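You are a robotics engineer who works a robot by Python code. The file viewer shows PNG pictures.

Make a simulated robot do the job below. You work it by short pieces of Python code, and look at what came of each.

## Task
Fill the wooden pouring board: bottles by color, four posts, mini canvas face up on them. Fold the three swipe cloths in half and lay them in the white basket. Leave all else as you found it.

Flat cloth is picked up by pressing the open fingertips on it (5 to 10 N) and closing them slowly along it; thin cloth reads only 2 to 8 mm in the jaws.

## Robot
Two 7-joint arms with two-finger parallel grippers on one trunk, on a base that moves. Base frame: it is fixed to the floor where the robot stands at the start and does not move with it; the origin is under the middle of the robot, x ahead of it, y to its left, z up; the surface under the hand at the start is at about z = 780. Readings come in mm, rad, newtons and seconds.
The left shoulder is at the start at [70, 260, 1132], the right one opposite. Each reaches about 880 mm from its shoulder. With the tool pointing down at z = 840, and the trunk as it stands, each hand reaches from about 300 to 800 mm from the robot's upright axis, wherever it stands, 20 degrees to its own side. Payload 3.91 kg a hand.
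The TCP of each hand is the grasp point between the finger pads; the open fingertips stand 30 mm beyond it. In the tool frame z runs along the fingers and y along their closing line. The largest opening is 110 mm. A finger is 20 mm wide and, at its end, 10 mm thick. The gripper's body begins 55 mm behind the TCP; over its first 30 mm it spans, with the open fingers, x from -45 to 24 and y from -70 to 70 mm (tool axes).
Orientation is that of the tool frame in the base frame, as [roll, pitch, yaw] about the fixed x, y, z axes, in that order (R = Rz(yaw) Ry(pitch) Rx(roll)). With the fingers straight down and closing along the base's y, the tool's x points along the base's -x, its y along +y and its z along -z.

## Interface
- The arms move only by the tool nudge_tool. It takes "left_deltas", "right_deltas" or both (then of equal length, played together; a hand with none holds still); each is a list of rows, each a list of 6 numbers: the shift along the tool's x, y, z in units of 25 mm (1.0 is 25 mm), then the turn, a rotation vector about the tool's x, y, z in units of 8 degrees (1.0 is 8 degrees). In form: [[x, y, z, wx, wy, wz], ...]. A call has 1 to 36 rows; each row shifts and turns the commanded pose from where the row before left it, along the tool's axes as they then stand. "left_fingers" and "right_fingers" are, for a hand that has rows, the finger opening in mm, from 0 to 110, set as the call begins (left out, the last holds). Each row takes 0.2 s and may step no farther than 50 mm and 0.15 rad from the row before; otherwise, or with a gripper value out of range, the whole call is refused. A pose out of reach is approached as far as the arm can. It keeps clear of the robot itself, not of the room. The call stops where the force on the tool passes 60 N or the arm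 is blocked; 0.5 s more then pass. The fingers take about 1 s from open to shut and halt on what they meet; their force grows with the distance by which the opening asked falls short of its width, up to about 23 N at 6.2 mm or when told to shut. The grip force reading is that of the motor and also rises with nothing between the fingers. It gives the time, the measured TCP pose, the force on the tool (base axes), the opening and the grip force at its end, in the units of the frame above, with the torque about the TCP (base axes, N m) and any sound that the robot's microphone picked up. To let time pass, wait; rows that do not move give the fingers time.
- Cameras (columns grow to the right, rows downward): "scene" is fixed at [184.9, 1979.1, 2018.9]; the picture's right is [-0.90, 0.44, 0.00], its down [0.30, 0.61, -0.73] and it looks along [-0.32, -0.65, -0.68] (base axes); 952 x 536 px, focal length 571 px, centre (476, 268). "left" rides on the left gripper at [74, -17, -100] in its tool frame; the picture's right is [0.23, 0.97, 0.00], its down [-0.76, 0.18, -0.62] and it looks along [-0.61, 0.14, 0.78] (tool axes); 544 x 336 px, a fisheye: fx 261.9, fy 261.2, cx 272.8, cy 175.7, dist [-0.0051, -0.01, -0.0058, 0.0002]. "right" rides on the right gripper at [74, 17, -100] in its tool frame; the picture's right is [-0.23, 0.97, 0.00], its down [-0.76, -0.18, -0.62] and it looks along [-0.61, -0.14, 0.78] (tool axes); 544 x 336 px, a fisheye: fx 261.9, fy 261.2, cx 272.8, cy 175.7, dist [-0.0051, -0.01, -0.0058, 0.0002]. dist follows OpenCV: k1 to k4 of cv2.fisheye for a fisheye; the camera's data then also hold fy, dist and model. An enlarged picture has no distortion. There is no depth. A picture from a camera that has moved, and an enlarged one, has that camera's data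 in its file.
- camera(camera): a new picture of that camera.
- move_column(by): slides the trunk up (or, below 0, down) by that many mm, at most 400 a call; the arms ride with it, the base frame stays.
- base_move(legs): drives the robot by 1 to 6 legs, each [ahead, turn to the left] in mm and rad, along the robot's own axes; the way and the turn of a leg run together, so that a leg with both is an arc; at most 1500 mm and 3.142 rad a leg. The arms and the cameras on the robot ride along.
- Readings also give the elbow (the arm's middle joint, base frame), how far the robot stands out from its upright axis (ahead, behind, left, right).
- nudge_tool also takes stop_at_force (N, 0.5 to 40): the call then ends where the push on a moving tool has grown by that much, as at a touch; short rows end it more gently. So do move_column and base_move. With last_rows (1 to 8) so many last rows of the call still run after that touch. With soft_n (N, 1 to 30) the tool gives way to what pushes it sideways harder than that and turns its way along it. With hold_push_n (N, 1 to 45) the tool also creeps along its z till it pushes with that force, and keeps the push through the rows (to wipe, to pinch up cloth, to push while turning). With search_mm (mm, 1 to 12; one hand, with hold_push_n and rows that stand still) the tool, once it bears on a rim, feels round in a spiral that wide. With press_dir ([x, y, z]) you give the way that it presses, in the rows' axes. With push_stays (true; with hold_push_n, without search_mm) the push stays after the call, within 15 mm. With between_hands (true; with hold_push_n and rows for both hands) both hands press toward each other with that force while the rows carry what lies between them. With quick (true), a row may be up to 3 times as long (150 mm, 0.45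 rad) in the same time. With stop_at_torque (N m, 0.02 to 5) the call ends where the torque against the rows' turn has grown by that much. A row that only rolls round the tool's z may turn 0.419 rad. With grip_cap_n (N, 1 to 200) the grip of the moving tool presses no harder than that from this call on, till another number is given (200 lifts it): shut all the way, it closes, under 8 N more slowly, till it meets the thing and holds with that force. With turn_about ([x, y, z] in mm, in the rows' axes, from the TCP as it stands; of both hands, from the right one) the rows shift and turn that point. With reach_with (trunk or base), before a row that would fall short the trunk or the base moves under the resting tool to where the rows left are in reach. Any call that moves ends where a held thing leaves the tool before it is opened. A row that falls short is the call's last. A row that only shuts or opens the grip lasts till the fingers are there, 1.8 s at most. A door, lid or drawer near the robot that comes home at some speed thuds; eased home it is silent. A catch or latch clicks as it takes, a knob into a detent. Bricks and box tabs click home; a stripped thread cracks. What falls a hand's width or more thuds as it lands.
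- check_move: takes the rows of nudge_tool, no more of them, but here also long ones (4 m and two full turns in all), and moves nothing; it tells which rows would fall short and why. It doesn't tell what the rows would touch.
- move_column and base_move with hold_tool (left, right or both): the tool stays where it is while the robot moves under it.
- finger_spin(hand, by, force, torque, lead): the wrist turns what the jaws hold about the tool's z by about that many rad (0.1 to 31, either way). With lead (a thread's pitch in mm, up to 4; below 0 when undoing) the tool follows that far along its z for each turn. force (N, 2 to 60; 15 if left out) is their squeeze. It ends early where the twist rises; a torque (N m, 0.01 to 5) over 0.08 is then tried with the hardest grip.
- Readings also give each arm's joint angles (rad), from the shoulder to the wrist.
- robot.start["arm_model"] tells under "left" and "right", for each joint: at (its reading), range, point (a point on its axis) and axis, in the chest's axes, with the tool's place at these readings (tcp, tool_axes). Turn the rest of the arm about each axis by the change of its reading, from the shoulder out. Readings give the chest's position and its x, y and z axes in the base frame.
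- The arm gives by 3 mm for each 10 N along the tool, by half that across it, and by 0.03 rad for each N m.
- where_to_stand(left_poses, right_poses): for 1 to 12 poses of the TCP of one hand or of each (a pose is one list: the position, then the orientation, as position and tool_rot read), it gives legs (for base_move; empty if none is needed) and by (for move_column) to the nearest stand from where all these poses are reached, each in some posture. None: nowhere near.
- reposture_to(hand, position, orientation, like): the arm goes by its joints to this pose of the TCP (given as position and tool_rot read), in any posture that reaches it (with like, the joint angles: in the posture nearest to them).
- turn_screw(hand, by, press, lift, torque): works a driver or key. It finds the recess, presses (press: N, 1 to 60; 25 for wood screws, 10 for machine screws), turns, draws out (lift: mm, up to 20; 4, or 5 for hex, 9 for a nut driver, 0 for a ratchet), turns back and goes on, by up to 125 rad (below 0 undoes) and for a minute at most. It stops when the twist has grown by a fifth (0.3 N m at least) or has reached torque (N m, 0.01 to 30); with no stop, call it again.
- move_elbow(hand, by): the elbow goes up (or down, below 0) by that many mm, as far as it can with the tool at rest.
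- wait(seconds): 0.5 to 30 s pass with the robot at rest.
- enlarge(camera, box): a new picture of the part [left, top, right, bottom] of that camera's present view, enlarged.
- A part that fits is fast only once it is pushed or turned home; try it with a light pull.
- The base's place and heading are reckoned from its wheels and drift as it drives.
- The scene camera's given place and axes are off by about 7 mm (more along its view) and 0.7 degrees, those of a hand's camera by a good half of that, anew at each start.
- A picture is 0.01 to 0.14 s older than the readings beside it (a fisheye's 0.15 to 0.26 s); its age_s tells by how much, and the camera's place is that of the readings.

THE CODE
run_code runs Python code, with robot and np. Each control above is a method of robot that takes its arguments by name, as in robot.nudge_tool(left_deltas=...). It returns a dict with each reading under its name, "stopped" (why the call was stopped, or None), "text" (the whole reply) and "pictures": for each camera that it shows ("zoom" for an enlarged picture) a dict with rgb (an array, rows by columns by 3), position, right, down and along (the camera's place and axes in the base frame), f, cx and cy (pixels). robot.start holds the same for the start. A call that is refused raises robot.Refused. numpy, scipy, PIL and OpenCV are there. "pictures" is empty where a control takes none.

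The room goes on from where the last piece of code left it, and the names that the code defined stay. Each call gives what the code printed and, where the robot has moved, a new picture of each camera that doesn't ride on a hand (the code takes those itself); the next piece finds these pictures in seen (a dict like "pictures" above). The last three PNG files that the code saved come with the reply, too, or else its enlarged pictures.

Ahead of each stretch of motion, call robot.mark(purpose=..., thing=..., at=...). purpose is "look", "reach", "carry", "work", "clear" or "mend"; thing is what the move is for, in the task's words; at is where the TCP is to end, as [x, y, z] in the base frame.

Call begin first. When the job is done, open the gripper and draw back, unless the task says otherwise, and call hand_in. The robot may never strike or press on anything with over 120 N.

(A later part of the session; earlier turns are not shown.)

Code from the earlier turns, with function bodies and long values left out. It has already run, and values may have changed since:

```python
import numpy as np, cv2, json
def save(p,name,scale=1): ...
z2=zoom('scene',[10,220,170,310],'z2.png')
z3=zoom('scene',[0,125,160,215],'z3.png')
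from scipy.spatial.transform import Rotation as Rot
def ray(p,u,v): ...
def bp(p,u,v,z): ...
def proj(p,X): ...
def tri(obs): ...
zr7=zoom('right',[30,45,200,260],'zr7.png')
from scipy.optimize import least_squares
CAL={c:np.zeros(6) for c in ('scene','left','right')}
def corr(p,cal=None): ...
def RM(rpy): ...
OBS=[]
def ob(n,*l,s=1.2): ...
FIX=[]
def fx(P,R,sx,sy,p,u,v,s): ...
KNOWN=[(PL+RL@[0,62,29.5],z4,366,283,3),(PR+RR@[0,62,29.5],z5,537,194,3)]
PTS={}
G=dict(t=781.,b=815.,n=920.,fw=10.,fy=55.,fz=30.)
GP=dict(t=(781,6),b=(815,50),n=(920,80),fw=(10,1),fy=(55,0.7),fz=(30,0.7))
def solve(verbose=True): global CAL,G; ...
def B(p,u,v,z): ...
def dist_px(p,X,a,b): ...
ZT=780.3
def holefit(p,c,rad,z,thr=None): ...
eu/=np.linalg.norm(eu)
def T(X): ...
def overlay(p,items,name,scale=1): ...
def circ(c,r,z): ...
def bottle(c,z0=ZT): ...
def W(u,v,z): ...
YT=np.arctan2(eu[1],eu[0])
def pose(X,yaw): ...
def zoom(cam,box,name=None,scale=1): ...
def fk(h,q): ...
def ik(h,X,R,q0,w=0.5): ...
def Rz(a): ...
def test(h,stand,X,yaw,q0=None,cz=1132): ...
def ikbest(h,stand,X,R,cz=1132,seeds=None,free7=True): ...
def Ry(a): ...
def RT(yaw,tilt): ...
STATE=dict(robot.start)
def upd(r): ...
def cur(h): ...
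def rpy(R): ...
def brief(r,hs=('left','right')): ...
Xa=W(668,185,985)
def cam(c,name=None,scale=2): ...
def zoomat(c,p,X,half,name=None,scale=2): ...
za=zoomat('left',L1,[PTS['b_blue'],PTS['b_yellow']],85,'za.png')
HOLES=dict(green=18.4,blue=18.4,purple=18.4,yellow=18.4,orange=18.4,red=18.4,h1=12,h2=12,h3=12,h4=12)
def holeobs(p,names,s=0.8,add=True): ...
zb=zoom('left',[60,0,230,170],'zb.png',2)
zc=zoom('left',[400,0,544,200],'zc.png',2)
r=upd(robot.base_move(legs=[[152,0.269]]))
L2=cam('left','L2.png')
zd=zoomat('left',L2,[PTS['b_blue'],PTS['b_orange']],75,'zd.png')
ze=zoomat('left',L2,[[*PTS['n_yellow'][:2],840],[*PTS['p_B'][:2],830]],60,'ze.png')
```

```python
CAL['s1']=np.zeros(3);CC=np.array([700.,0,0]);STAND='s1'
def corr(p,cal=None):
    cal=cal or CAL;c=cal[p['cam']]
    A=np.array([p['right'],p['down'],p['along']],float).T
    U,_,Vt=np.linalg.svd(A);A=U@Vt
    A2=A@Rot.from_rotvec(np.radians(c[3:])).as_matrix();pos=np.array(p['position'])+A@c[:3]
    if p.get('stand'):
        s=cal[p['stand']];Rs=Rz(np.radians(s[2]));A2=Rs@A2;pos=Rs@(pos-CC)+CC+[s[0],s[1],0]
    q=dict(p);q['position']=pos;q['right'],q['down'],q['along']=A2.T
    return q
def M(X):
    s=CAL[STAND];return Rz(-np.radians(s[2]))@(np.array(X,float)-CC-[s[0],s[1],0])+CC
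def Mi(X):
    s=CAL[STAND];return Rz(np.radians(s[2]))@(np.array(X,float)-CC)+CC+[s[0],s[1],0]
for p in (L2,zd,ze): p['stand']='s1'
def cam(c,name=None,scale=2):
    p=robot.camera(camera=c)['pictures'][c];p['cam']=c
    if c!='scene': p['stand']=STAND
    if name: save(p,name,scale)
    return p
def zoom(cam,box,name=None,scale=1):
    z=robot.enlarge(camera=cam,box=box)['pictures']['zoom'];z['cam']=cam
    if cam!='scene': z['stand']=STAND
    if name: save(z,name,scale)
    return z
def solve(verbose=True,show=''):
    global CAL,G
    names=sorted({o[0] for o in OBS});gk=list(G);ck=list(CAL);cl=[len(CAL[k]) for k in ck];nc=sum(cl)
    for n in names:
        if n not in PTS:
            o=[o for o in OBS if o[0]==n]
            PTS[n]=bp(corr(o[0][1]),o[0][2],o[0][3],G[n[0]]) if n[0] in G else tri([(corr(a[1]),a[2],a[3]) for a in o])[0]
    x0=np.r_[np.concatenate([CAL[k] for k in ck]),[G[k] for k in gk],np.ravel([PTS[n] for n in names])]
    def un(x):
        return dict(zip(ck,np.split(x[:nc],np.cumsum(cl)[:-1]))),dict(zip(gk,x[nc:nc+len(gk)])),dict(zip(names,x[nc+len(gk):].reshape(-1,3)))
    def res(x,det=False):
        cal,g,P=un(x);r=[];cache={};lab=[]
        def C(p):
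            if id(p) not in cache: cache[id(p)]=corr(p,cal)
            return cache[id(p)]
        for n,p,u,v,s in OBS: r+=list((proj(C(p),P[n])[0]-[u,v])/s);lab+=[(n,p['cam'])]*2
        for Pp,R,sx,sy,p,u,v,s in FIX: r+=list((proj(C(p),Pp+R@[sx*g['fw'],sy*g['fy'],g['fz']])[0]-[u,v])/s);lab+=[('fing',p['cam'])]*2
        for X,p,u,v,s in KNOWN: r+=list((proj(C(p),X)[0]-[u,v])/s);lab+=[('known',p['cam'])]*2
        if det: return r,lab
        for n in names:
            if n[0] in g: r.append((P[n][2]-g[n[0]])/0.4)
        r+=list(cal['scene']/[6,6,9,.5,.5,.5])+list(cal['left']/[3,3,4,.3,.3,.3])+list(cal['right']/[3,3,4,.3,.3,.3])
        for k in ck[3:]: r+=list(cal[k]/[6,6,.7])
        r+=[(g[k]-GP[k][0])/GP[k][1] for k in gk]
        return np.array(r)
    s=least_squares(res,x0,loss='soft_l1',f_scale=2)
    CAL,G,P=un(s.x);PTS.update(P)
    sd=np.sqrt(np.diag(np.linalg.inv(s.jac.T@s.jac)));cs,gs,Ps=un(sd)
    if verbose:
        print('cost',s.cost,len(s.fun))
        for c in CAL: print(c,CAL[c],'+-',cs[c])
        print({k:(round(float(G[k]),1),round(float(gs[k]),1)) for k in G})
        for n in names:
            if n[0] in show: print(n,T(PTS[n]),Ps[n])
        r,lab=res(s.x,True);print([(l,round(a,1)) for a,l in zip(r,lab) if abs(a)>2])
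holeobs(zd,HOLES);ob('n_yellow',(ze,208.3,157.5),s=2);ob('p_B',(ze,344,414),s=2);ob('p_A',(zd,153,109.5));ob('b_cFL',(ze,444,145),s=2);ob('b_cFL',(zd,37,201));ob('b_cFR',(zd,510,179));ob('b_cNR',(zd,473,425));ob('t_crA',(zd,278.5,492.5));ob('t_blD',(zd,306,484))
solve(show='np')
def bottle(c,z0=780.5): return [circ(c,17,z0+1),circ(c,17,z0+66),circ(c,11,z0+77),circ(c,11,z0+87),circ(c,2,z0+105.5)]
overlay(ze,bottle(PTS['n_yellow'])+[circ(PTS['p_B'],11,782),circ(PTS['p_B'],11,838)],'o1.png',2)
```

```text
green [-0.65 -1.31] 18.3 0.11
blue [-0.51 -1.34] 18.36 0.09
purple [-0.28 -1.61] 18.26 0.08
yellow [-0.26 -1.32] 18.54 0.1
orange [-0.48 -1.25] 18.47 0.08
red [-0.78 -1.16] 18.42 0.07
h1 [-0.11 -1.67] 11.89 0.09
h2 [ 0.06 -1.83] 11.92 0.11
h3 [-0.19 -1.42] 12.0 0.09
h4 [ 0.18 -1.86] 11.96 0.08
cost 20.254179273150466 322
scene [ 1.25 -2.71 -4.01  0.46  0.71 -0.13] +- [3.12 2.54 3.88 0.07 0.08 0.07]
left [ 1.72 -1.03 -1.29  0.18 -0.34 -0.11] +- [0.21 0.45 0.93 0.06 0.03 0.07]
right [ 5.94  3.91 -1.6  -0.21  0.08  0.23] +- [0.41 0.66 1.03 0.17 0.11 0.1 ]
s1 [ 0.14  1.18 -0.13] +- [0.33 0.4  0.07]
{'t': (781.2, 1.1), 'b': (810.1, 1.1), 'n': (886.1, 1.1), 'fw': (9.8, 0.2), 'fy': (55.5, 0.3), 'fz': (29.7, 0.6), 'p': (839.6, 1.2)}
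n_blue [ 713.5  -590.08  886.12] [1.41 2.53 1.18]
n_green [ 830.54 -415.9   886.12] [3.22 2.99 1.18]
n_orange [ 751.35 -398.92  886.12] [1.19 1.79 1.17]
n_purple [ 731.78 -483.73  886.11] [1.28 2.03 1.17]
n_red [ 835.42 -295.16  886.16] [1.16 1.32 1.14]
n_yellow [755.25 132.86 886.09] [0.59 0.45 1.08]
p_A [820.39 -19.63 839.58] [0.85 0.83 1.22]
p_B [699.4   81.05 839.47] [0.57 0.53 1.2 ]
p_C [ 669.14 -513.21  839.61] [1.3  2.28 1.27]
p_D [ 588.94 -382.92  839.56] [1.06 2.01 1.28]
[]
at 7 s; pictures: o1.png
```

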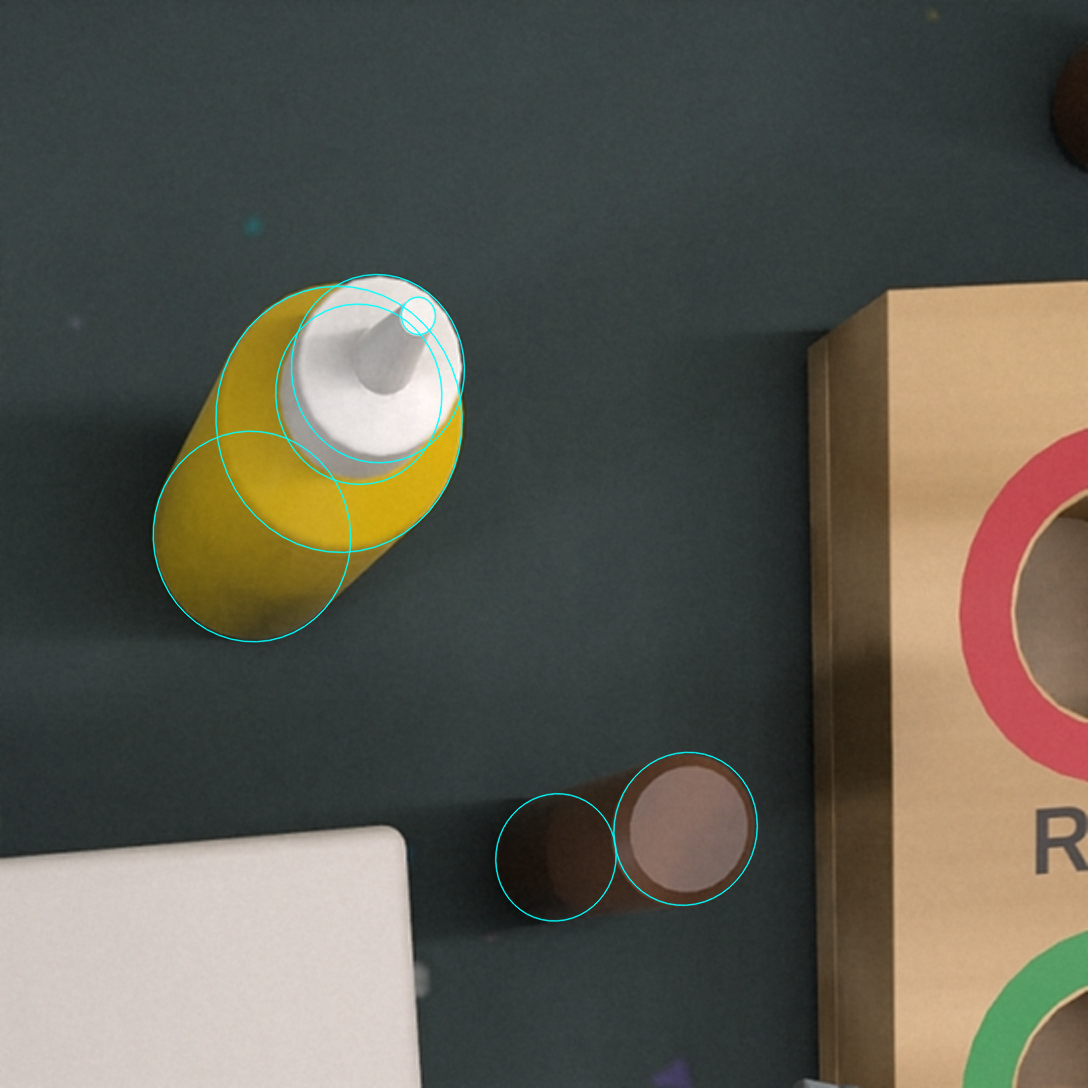

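```python
def plan(P0,R0,wps,smooth=3,wmax=0.13,n=None):
    # wps: (pos,R,mm per row)
    Ps=[np.array(P0,float)]+[np.array(w[0],float) for w in wps];Rs=[R0]+[w[1] for w in wps]
    rv=[Rot.from_matrix(Rs[i].T@Rs[i+1]).as_rotvec() for i in range(len(wps))]
    c=np.array([max(np.linalg.norm(Ps[i+1]-Ps[i])/wps[i][2],np.linalg.norm(rv[i])/wmax,1e-3) for i in range(len(wps))]);cum=np.r_[0,np.cumsum(c)]
    N=int(np.ceil(cum[-1]-1e-6)) if n is None else n-(smooth-1)
    def at(t):
        t=min(max(t,0),N)*cum[-1]/N;i=min(np.searchsorted(cum,t,side='right')-1,len(c)-1);f=(t-cum[i])/c[i]
        return Ps[i]+f*(Ps[i+1]-Ps[i]),Rs[i]@Rot.from_rotvec(f*rv[i]).as_matrix()
    out=[]
    for k in range(1,N+smooth):
        s=[at(k-j) for j in range(smooth)]
        out.append((np.mean([a[0] for a in s],0),Rot.from_matrix([a[1] for a in s]).mean().as_matrix()))
    return out
def rows_of(P0,R0,poses):
    rows=[];P,R=P0,R0
    for p,Rn in poses:
        rows.append([float(a) for a in np.r_[R.T@(p-P)/25,np.degrees(Rot.from_matrix(R.T@Rn).as_rotvec())/8]]);P,R=p,Rn
    return rows
def go(h,wps,fingers=None,smooth=3,wmax=0.13,dry=False,quiet=False,**kw):
    P0,R0=cur(h);poses=plan(P0,R0,wps,smooth,wmax);rows=rows_of(P0,R0,poses)
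    if dry:
        print(len(rows),robot.check_move(**{h+'_deltas':rows[:36]})['text']);return poses
    assert len(rows)<=36,len(rows)
    a={h+'_deltas':rows}
    if fingers is not None: a[h+'_fingers']=fingers
    r=upd(robot.nudge_tool(**a,**kw))
    P,R=cur(h)
    if not quiet: brief(r,[h]);print(' err',T(P-poses[-1][0]),np.degrees(Rot.from_matrix(R@poses[-1][1].T).as_rotvec()))
    return r
def grip(h,w,n=1,**kw):
    r=upd(robot.nudge_tool(**{h+'_deltas':[[0]*6]*n,h+'_fingers':w},**kw));brief(r,[h]);return r
def mark(p,t,X): robot.mark(purpose=p,thing=t,at=[float(a) for a in X])
def fwd(yaw): return Rz(YT+np.radians(yaw))@[1,0,0]
def gpose(c,yaw,tilt,z=848,back=8):
    X=M(np.r_[c[:2],z])-back*fwd(yaw);return X,RT(yaw,tilt)
Xg,Rg=gpose(PTS['n_yellow'],-20,30)
mark('reach','yellow bottle',Xg)
go('left',[(Xg-65*Rg[:,2],Rg,35),(Xg,Rg,18)],fingers=62)
L3=cam('left','L3.png')
```

```text
t=9.6 stopped=None
 left T=[747.43 135.46 847.6 ] F=[0.4, -0.5, -0.3] w=61.6 g=0.1 q=[1.765, 0.457, -2.079, 1.822, -0.822, -0.361, -0.628] elbow=[ 563.63  383.47 1185.  ]
 left joints allow a turn about the tool's z of: [2.443, -3.84]
 err [ 0.85  0.79 -0.4 ] [-0.15  0.33  0.02]
at 10 s; pictures: scene, L3.png
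```

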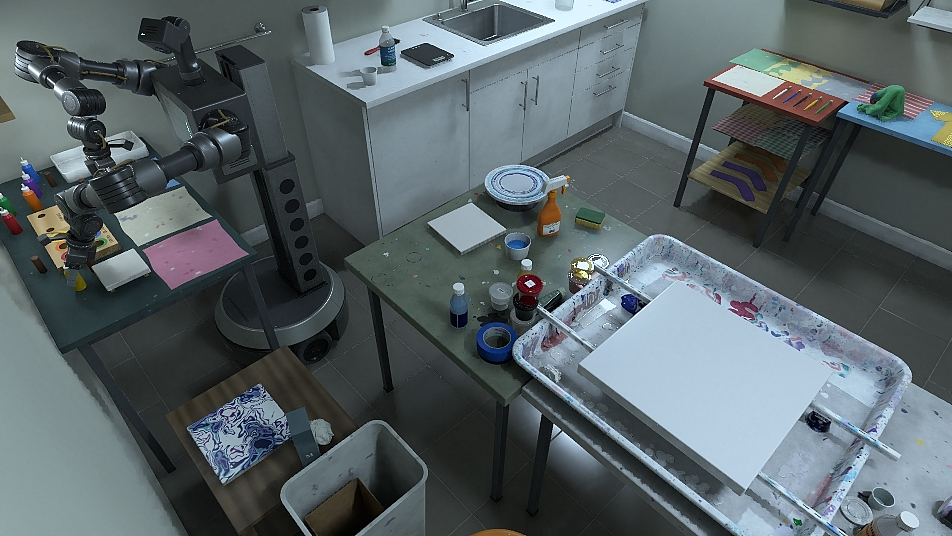

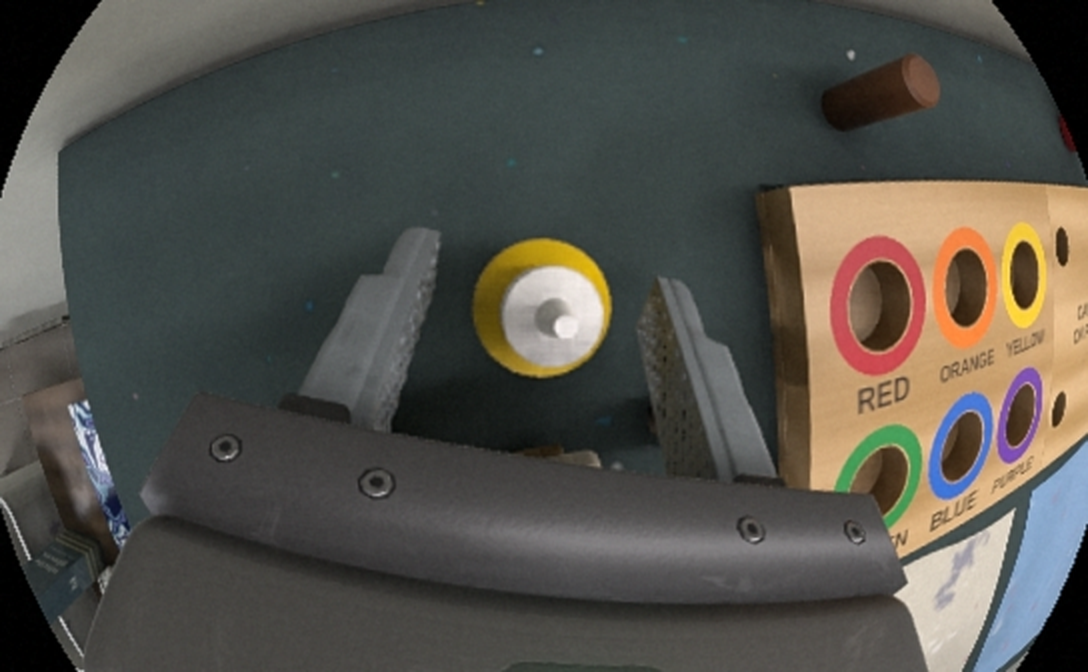

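```python
r=grip('left',0,grip_cap_n=12)
zf=zoom('left',[205,90,335,220],'zf.png',1)
from scipy.ndimage import map_coordinates
def circfit(p,c,rad,z,span=2.5,R=None,chan=None,angs=None):
    q=corr(p);im=cv2.GaussianBlur(np.asarray(p['rgb']).astype(np.float32),(0,0),0.8)
    pts=[];rs=np.linspace(rad-span,rad+span,50)
    for a in (np.linspace(0,2*np.pi,90,endpoint=False) if angs is None else angs):
        X=np.c_[c[0]+rs*np.cos(a),c[1]+rs*np.sin(a),np.full(50,z)];uv=proj(q,X)
        v=np.array([map_coordinates(im[...,k],[uv[:,1],uv[:,0]],order=1,mode='nearest') for k in range(3)])
        g=np.gradient(v,axis=1);g=np.linalg.norm(g,axis=0) if chan is None else -g[chan]
        pts.append(X[np.argmax(g),:2])
    pts=np.array(pts)
    s=least_squares(lambda x:np.linalg.norm(pts-x[:2],axis=1)-x[2],[c[0],c[1],rad],loss='cauchy',f_scale=.2)
    return s.x,round(float(np.median(abs(s.fun))),2)
c=PTS['n_yellow'];print(c)
print(circfit(zf,c,17,846.5),circfit(zf,c,10.6,867.5,chan=2))
P,R=cur('left');print('in tool',R.T@(M([c[0],c[1],848])-P))
overlay(zf,bottle(c),'o1.png',2)
```

```text
t=11.4 stopped=None
 left T=[747.49 134.93 847.2 ] F=[0.3, -0.4, 0.2] w=33.1 g=11.0 q=[1.763, 0.454, -2.079, 1.822, -0.826, -0.368, -0.628] elbow=[ 563.36  382.51 1185.  ]
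 left_mean force: [0.41, -0.57, -0.16]
 right_mean force: [0.06, -0.32, -0.23]
 left joints allow a turn about the tool's z of: [2.443, -3.84]
[693.13 328.06 886.09]
(array([694.16, 327.83,  16.84]), 0.16) (array([694.22, 327.66,  10.49]), 0.09)
in tool [6.68 0.55 2.9 ]
at 11 s; pictures: scene, zf.png, o1.png
```

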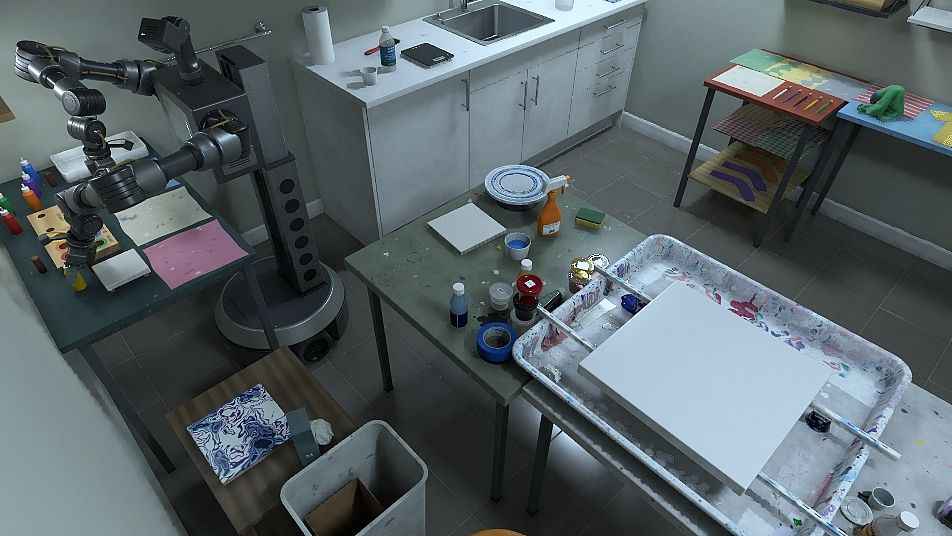

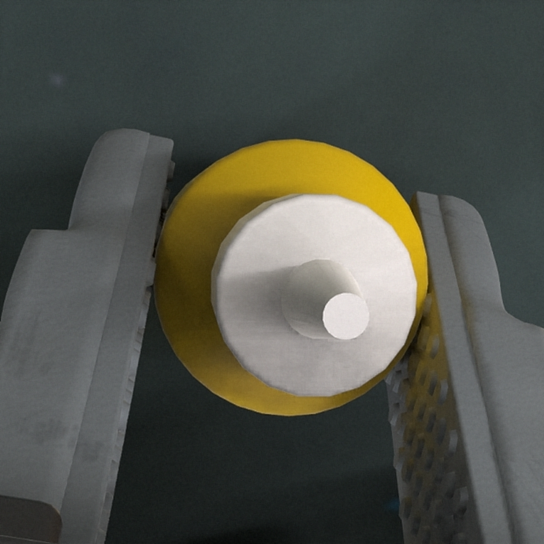

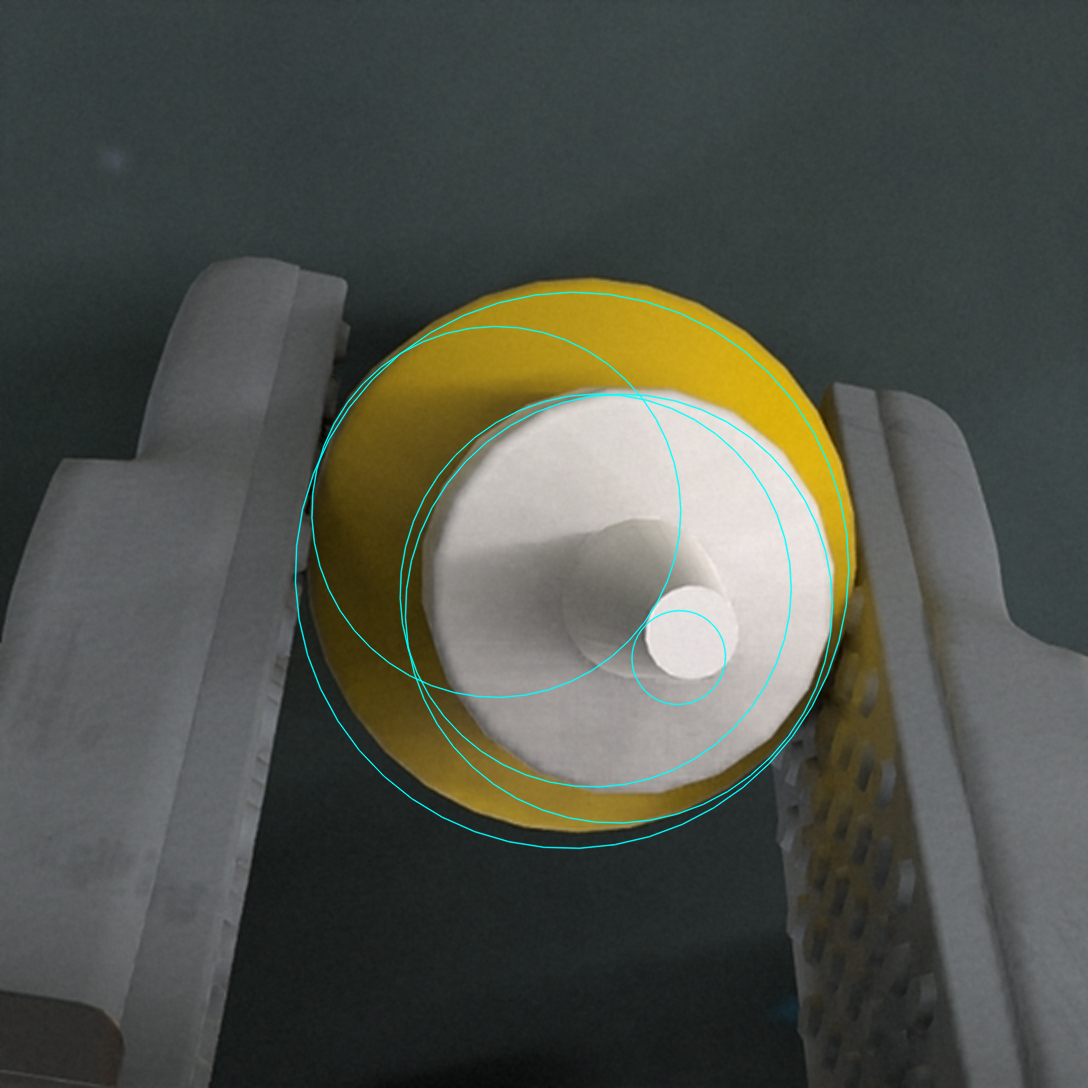

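```python
HELD={}
def hold(h,c,zb=780.5):
    P,R=cur(h);HELD[h]=dict(off=R.T@(M([c[0],c[1],zb])-P),R=R)
def place_pose(h,c,z,dyaw):
    R=Rz(np.radians(dyaw))@HELD[h]['R'];return M([c[0],c[1],z])-R@HELD[h]['off'],R
hold('left',[694.2,327.75])
def go2(wl,wr,lf=None,rf=None,smooth=3,wmax=0.13,dry=False,**kw):
    (PL,RL),(PR,RR)=cur('left'),cur('right')
    n=max(len(plan(PL,RL,wl,smooth,wmax)),len(plan(PR,RR,wr,smooth,wmax)))
    pl,pr=plan(PL,RL,wl,smooth,wmax,n),plan(PR,RR,wr,smooth,wmax,n)
    a=dict(left_deltas=rows_of(PL,RL,pl),right_deltas=rows_of(PR,RR,pr))
    if dry: print(n,robot.check_move(**a)['text']);return pl,pr
    if lf is not None:a['left_fingers']=lf
    if rf is not None:a['right_fingers']=rf
    r=upd(robot.nudge_tool(**a,**kw));brief(r)
    for h,p in (('left',pl),('right',pr)):
        P,R=cur(h);print(' err',h,T(P-p[-1][0]),np.degrees(Rot.from_matrix(R@p[-1][1].T).as_rotvec()))
    return r
P,R=cur('left');Xh,Rh=place_pose('left',PTS['b_yellow'],822,-18)
wl=[(P+[0,0,62],R,22),(Xh+[0,0,22],Rh,32),(Xh,Rh,15)]
Rlook=RT(0,35)@Rz(np.pi+np.radians(35))
print(T(Rlook[:,0]),T(Rlook[:,2]))
wr=[(W(520,-230,1000),Rlook,40)]
_=go2(wl,wr,dry=True)
```

```text
[-0.67  0.57 -0.47] [ 0.57  0.   -0.82]
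15 right hand would fall short: row 9, 10, 11, 12, 13, 14, 15 (row 9: joint 4 at its end (1 is at the shoulder); short by 14.0 mm and 0.052 rad; the last pose is in reach with the trunk moved by -200.0 mm; with reach_with the robot looks for a place from which the rows are in reach)
at 11 s; pictures: scene
```

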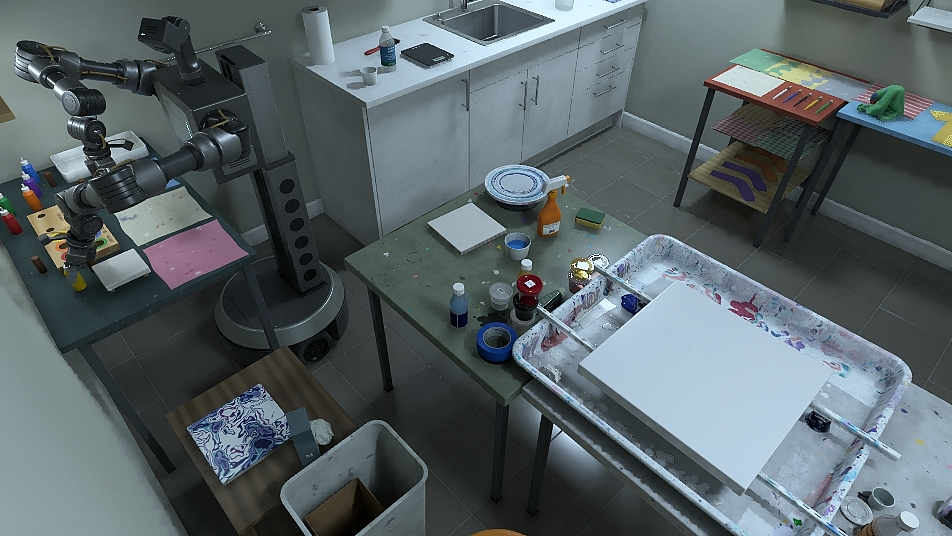

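```python
for roll in (35,50):
    Rlook=RT(0,35)@Rz(np.pi+np.radians(roll))
    wr=[(W(625,-310,1000),Rlook,40)]
    _=go2(wl,wr,dry=True)
    print(ik('right',Rz(-YT)@(wr[0][0]-[145.4,18.6,1132.5]),Rz(-YT)@Rlook,np.array(STATE['right_joint angles'])))
```

```text
15 every row is in reach
(array([ 2.1 ,  0.82, -1.86,  2.46, -1.39, -0.3 , -2.48]), np.float64(0.001594620331290893))
15 every row is in reach
(array([ 2.11,  0.82, -1.87,  2.46, -1.38, -0.3 , -2.22]), np.float64(0.0018298390949653574))
at 11 s; pictures: scene
```

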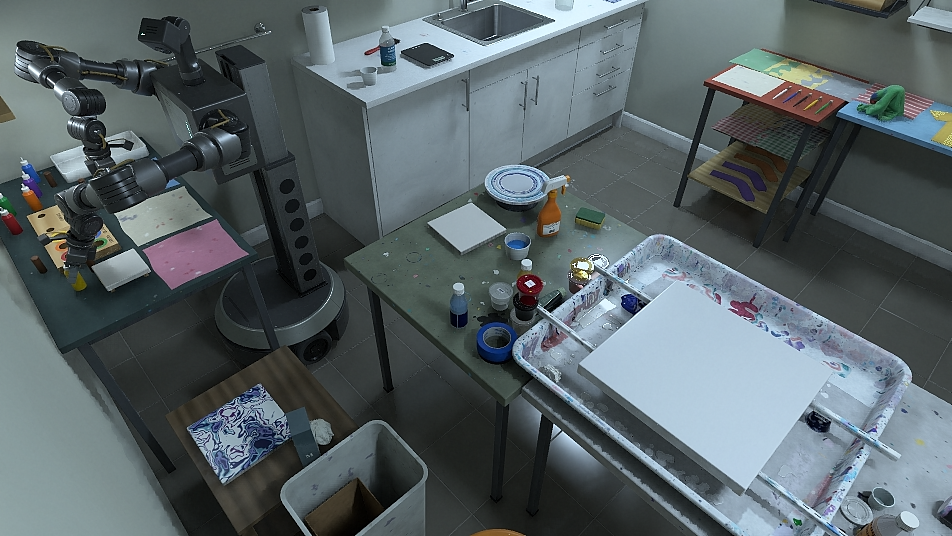

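```python
Rlook=RT(0,35)@Rz(np.pi+np.radians(35));wr=[(W(635,-310,1000),Rlook,40)]
mark('carry','yellow bottle',Xh)
go2(wl,wr)
zg=zoom('left',[150,60,420,290],'zg.png',2)
R1=cam('right','R1.png')
zr9=zoom('right',[272,120,544,336],'zr9.png',2)
```

```text
t=14.9 stopped=None
 left T=[ 728.85 -124.49  889.8 ] F=[0.4, -0.7, -0.7] w=33.1 g=11.2 q=[1.787, -0.099, -1.955, 1.466, -0.869, -0.168, -0.646] elbow=[ 582.83  173.91 1202.  ]
 right T=[ 635.09 -311.13  999.6 ] F=[-0.2, 0.0, 0.0] w=110.0 g=0.0 q=[2.22, 0.794, -2.054, 2.424, -1.237, -0.319, -2.531] elbow=[ 452.64 -530.77 1294.  ]
 left joints allow a turn about the tool's z of: [2.793, -4.014]
 right joints allow a turn about the tool's z of: [5.411, -0.349]
 err left [-0.42  0.1   1.1 ] [-0.21 -0.35  0.09]
 err right [ 0.09 -1.13 -0.4 ] [ 0.03 -0.01  0.06]
at 15 s; pictures: scene, zg.png, R1.png, zr9.png
```

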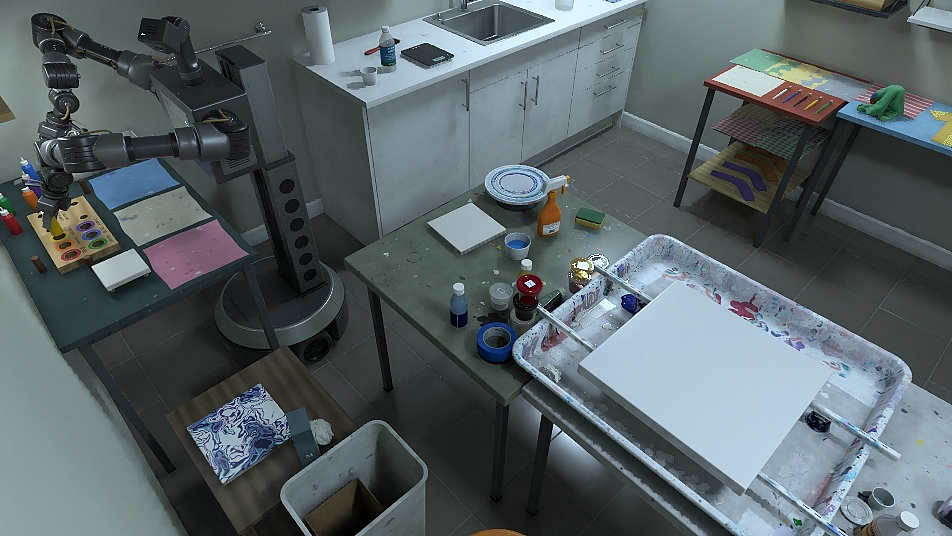

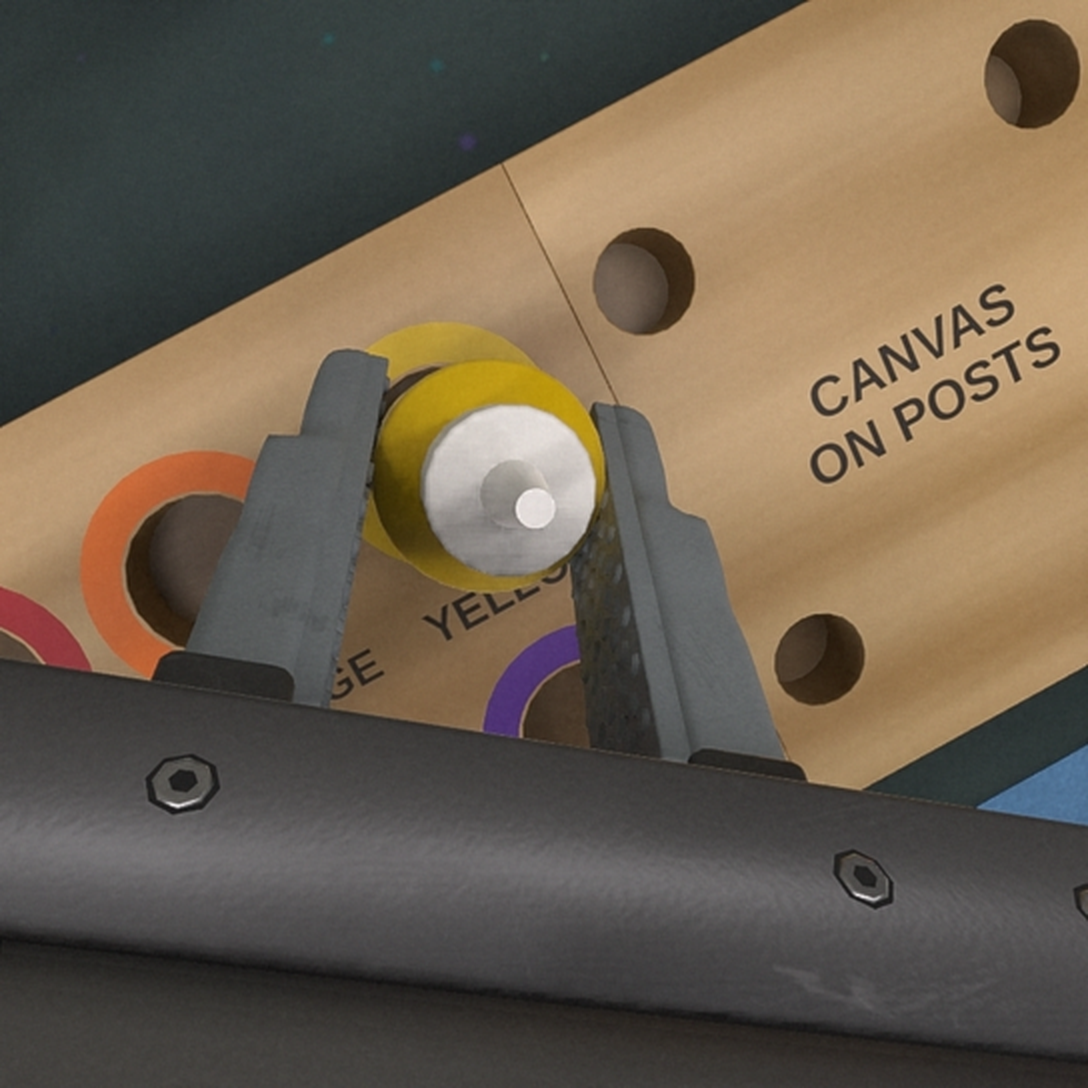

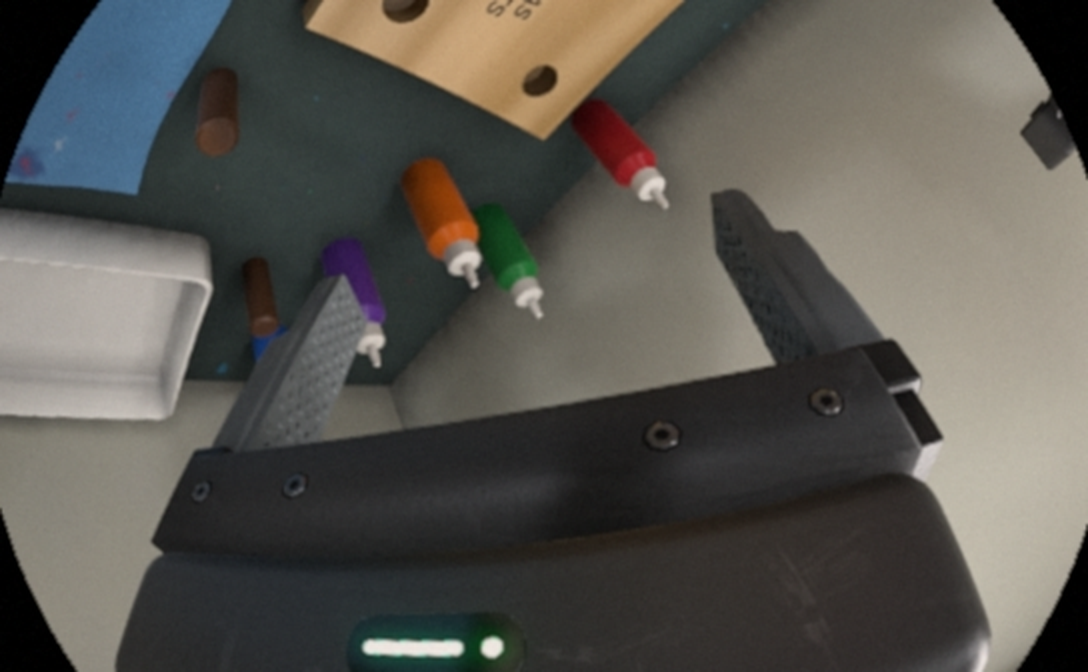

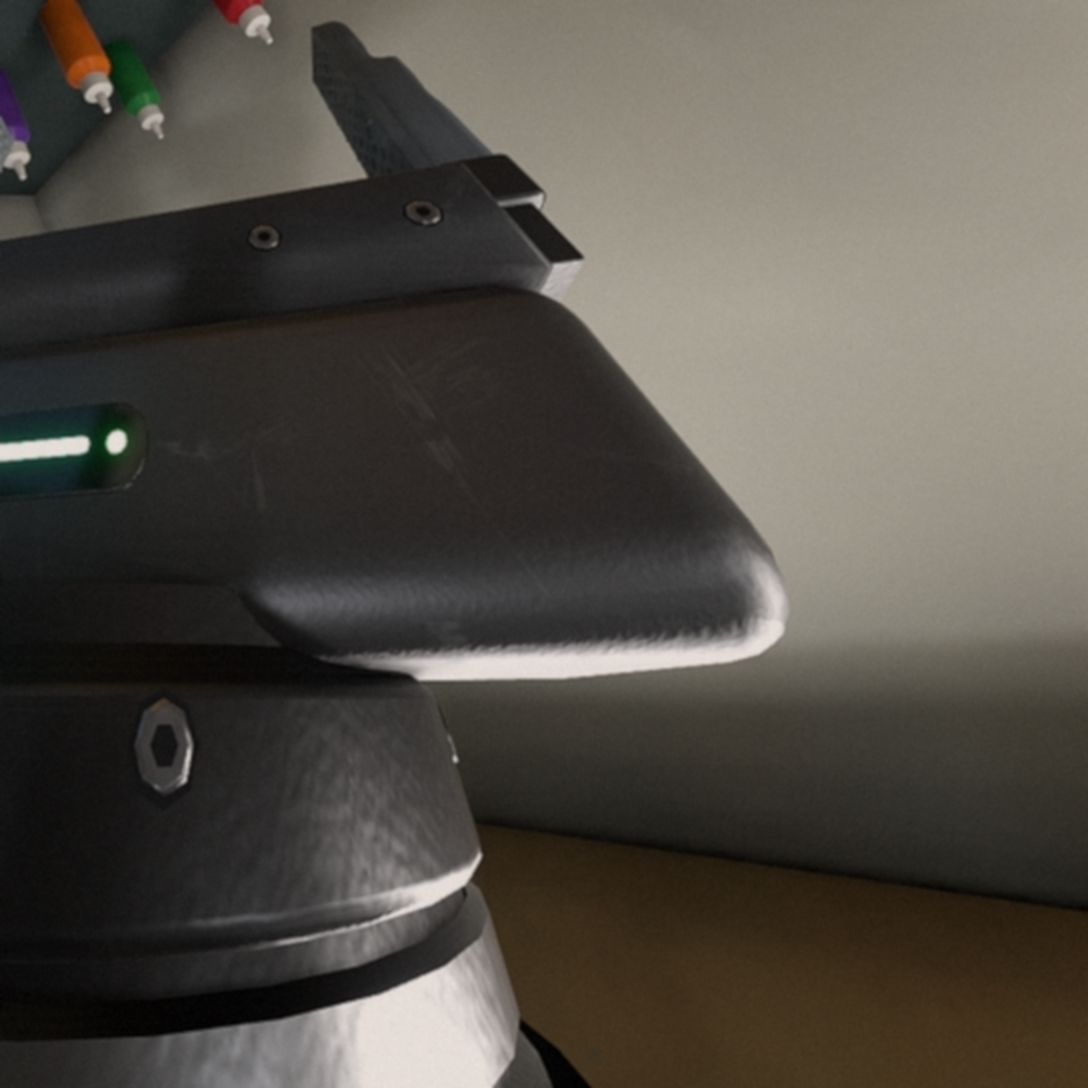

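```python
for u,v in ((240,411),(543,454)):
    o,d=ray(corr(zr9),u,v);print('shelf',T(o+d*(882-o@eu)/(d@eu)))
hh=holeobs(zg,['h1','h3','h4'],add=False)
def held_axis(h,p,hts=((17,66,None),(10.5,87,2))):
    P,R=cur(h);b=Mi(P+R@HELD[h]['off']);up=R@HELD[h]['R'].T@[0,0,1];out=[]
    for rad,z,ch in hts:
        c=b+up*z;x,e=circfit(p,c,rad,c[2],span=2,chan=ch);out.append(x[:2]-c[:2]);print('  circle',z,x[:2]-c[:2],round(x[2],2),e)
    return b,up,out
b,up,o=held_axis('left',zg);print('bottom-hole',b-PTS['b_yellow'],up)
overlay(zg,[circ(PTS['b_yellow'],18.5,G['b']),circ(PTS['b_yellow'],28,G['b']),circ(b,17,b[2])],'o1.png',2)
zr10=zoom('right',[80,0,350,200],'zr10.png',2)
```

```text
shelf [ 882.   -475.16 1355.54]
shelf [ 882.   -259.06 1357.59]
h1 [1.6  1.07] 11.91 0.12
h3 [0.88 1.16] 12.03 0.02
h4 [0.86 1.3 ] 11.97 0.07
  circle 66 [0.57 0.14] 16.59 0.34
  circle 87 [ 0.15 -0.29] 10.34 0.05
bottom-hole [-0.02 -0.25 13.15] [-0.01  0.    1.  ]
at 15 s; pictures: o1.png, zr10.png
```

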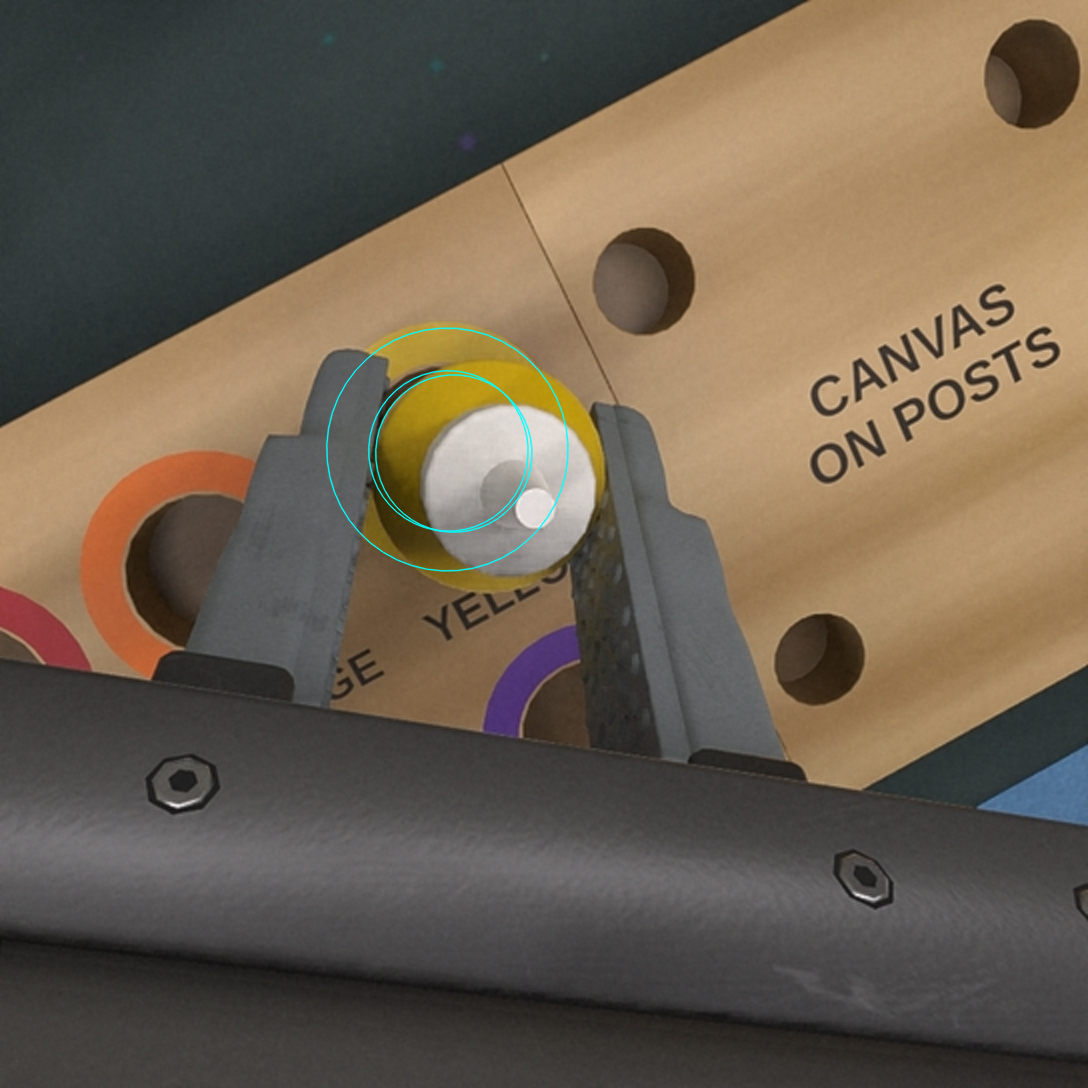

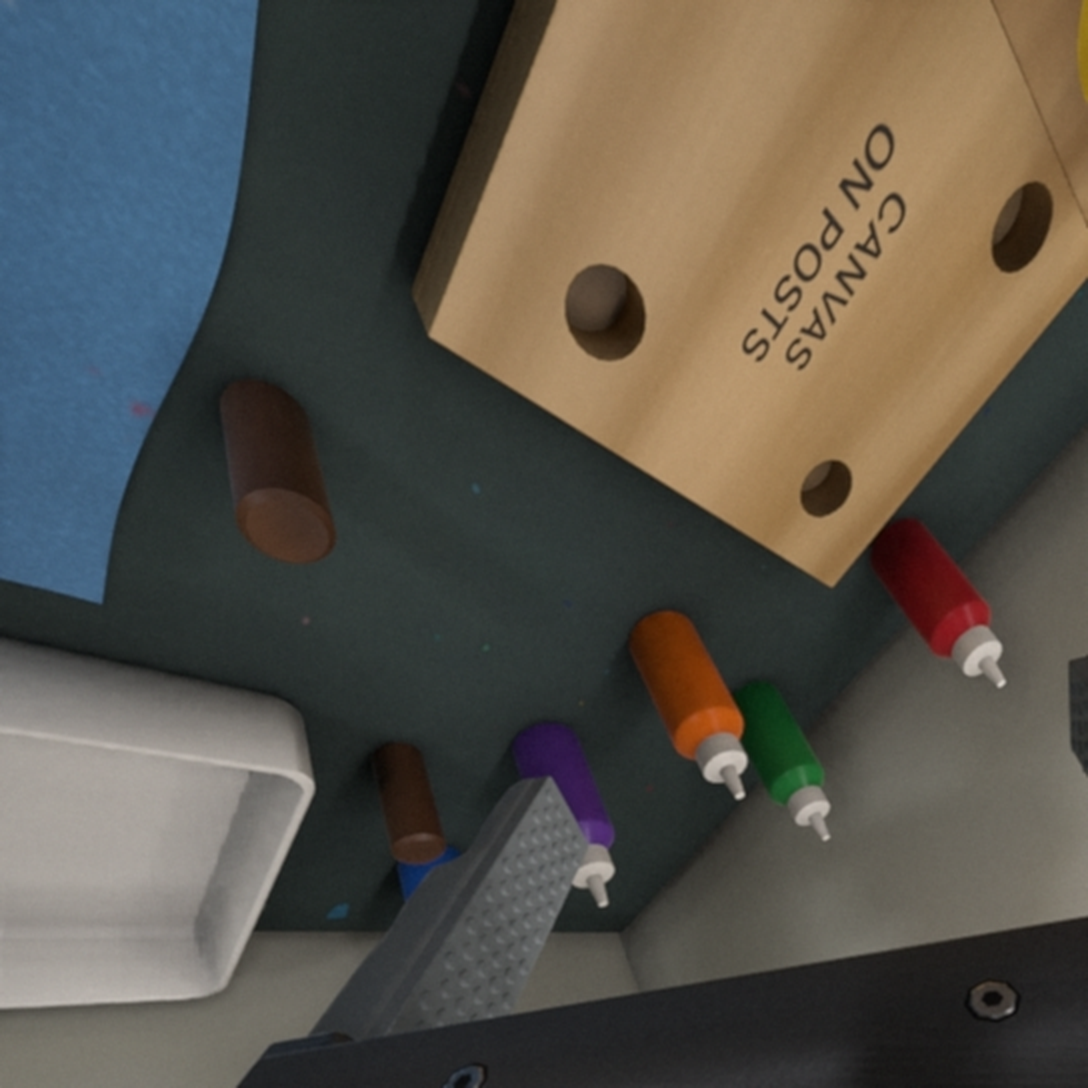

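```python
holeobs(zr10,['h2','h3','h4'])
ob('n_red',(zr10,500,341.5));ob('n_green',(zr10,412.5,418.5));ob('n_orange',(zr10,369.5,397.5));ob('n_purple',(zr10,301.5,451.5));ob('p_D',(zr10,143,264.5),s=1.5);ob('p_C',(zr10,209,424),s=1.5);ob('t_blA',(zr10,51,301.5));ob('b_cNR',(zr10,214.5,167.5));ob('b_cFR',(zr10,416.5,293))
holeobs(zg,['h1','h3','h4'],s=2)
tgt=PTS['b_yellow'][:2]+[1.0,1.2]
X1,R1_=place_pose('left',tgt,815,-18);X2,_=place_pose('left',tgt,783,-18)
mark('carry','yellow bottle',X2+[0,0,3])
r=go('left',[(X1,R1_,5),(X2,R1_,5)],smooth=1,stop_at_force=4)
P,R=cur('left');print('bottom',P+R@HELD['left']['off'])
zf=zoom('left',[150,60,420,290],'zf.png',1)
```

```text
h2 [2.43 0.55] 11.87 0.09
h3 [2.36 0.1 ] 11.8 0.09
h4 [2.3  0.21] 11.78 0.14
h1 [1.6  1.07] 11.91 0.12
h3 [0.88 1.16] 12.03 0.02
h4 [0.86 1.3 ] 11.97 0.07
t=17.3 stopped=stopped in row 9 (left hand): the force on the tool changed by as much as was asked; the commanded pose now lies on the row's line, as far along as the tool got
 left T=[ 730.72 -124.07  857.2 ] F=[0.8, -0.7, 0.1] w=33.1 g=11.3 q=[1.724, -0.112, -1.986, 1.428, -0.838, -0.195, -0.679] elbow=[ 585.9   169.96 1178.  ]
 left joints allow a turn about the tool's z of: [2.618, -4.189]
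 stopped in row 9 (left hand): the force on the tool changed by as much as was asked; the commanded pose now lies on the row's line, as far along as the tool got
 err [ 0.18 -0.38  7.5 ] [-0.05  0.02  0.09]
bottom [744.86  69.83 790.5 ]
at 17 s; pictures: scene, zf.png
```

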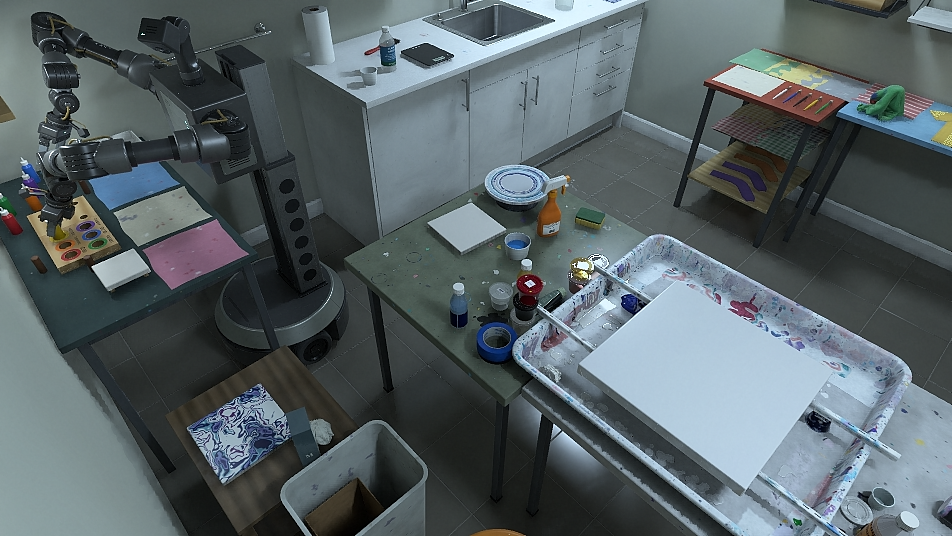

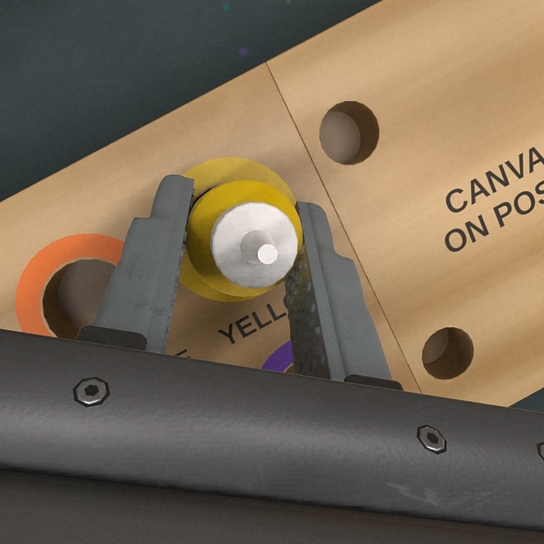

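```python
items=[]
for n,z in (('green',786),('blue',788),('purple',790),('orange',788),('yellow',788)): items+=[circ(PTS['b_'+n],18.5,z)]
overlay(za,items,'o1.png',2)
solve(show='np')
```

```text
cost 27.27411493385408 352
scene [ 5.63 -5.38 -5.83  0.44  0.63 -0.21] +- [2.41 2.2  3.07 0.07 0.07 0.06]
left [ 1.72 -0.92 -1.99  0.21 -0.3  -0.23] +- [0.2  0.41 0.67 0.05 0.02 0.04]
right [ 6.04  4.07 -2.78 -0.24  0.07  0.16] +- [0.39 0.58 0.74 0.14 0.1  0.09]
s1 [-0.35  1.28 -0.18] +- [0.22 0.25 0.07]
{'t': (782.1, 0.9), 'b': (810.9, 0.8), 'n': (886.8, 0.8), 'fw': (9.9, 0.2), 'fy': (55.8, 0.2), 'fz': (29.8, 0.6), 'p': (840.3, 0.9)}
n_blue [ 714.99 -590.7   886.76] [1.15 2.12 0.9 ]
n_green [ 831.48 -415.42  886.78] [1.89 1.44 0.86]
n_orange [ 752.57 -399.34  886.77] [0.92 1.01 0.85]
n_purple [ 733.14 -484.48  886.75] [1.01 1.24 0.86]
n_red [ 836.63 -295.47  886.73] [0.86 0.79 0.83]
n_yellow [755.31 133.19 886.76] [0.49 0.39 0.83]
p_A [820.82 -19.27 840.31] [0.7  0.76 0.97]
p_B [699.52  81.27 840.21] [0.5  0.5  0.94]
p_C [ 670.33 -513.63  840.33] [1.06 1.54 1.  ]
p_D [ 589.96 -382.91  840.35] [0.79 1.05 0.98]
[]
at 17 s; pictures: o1.png
```

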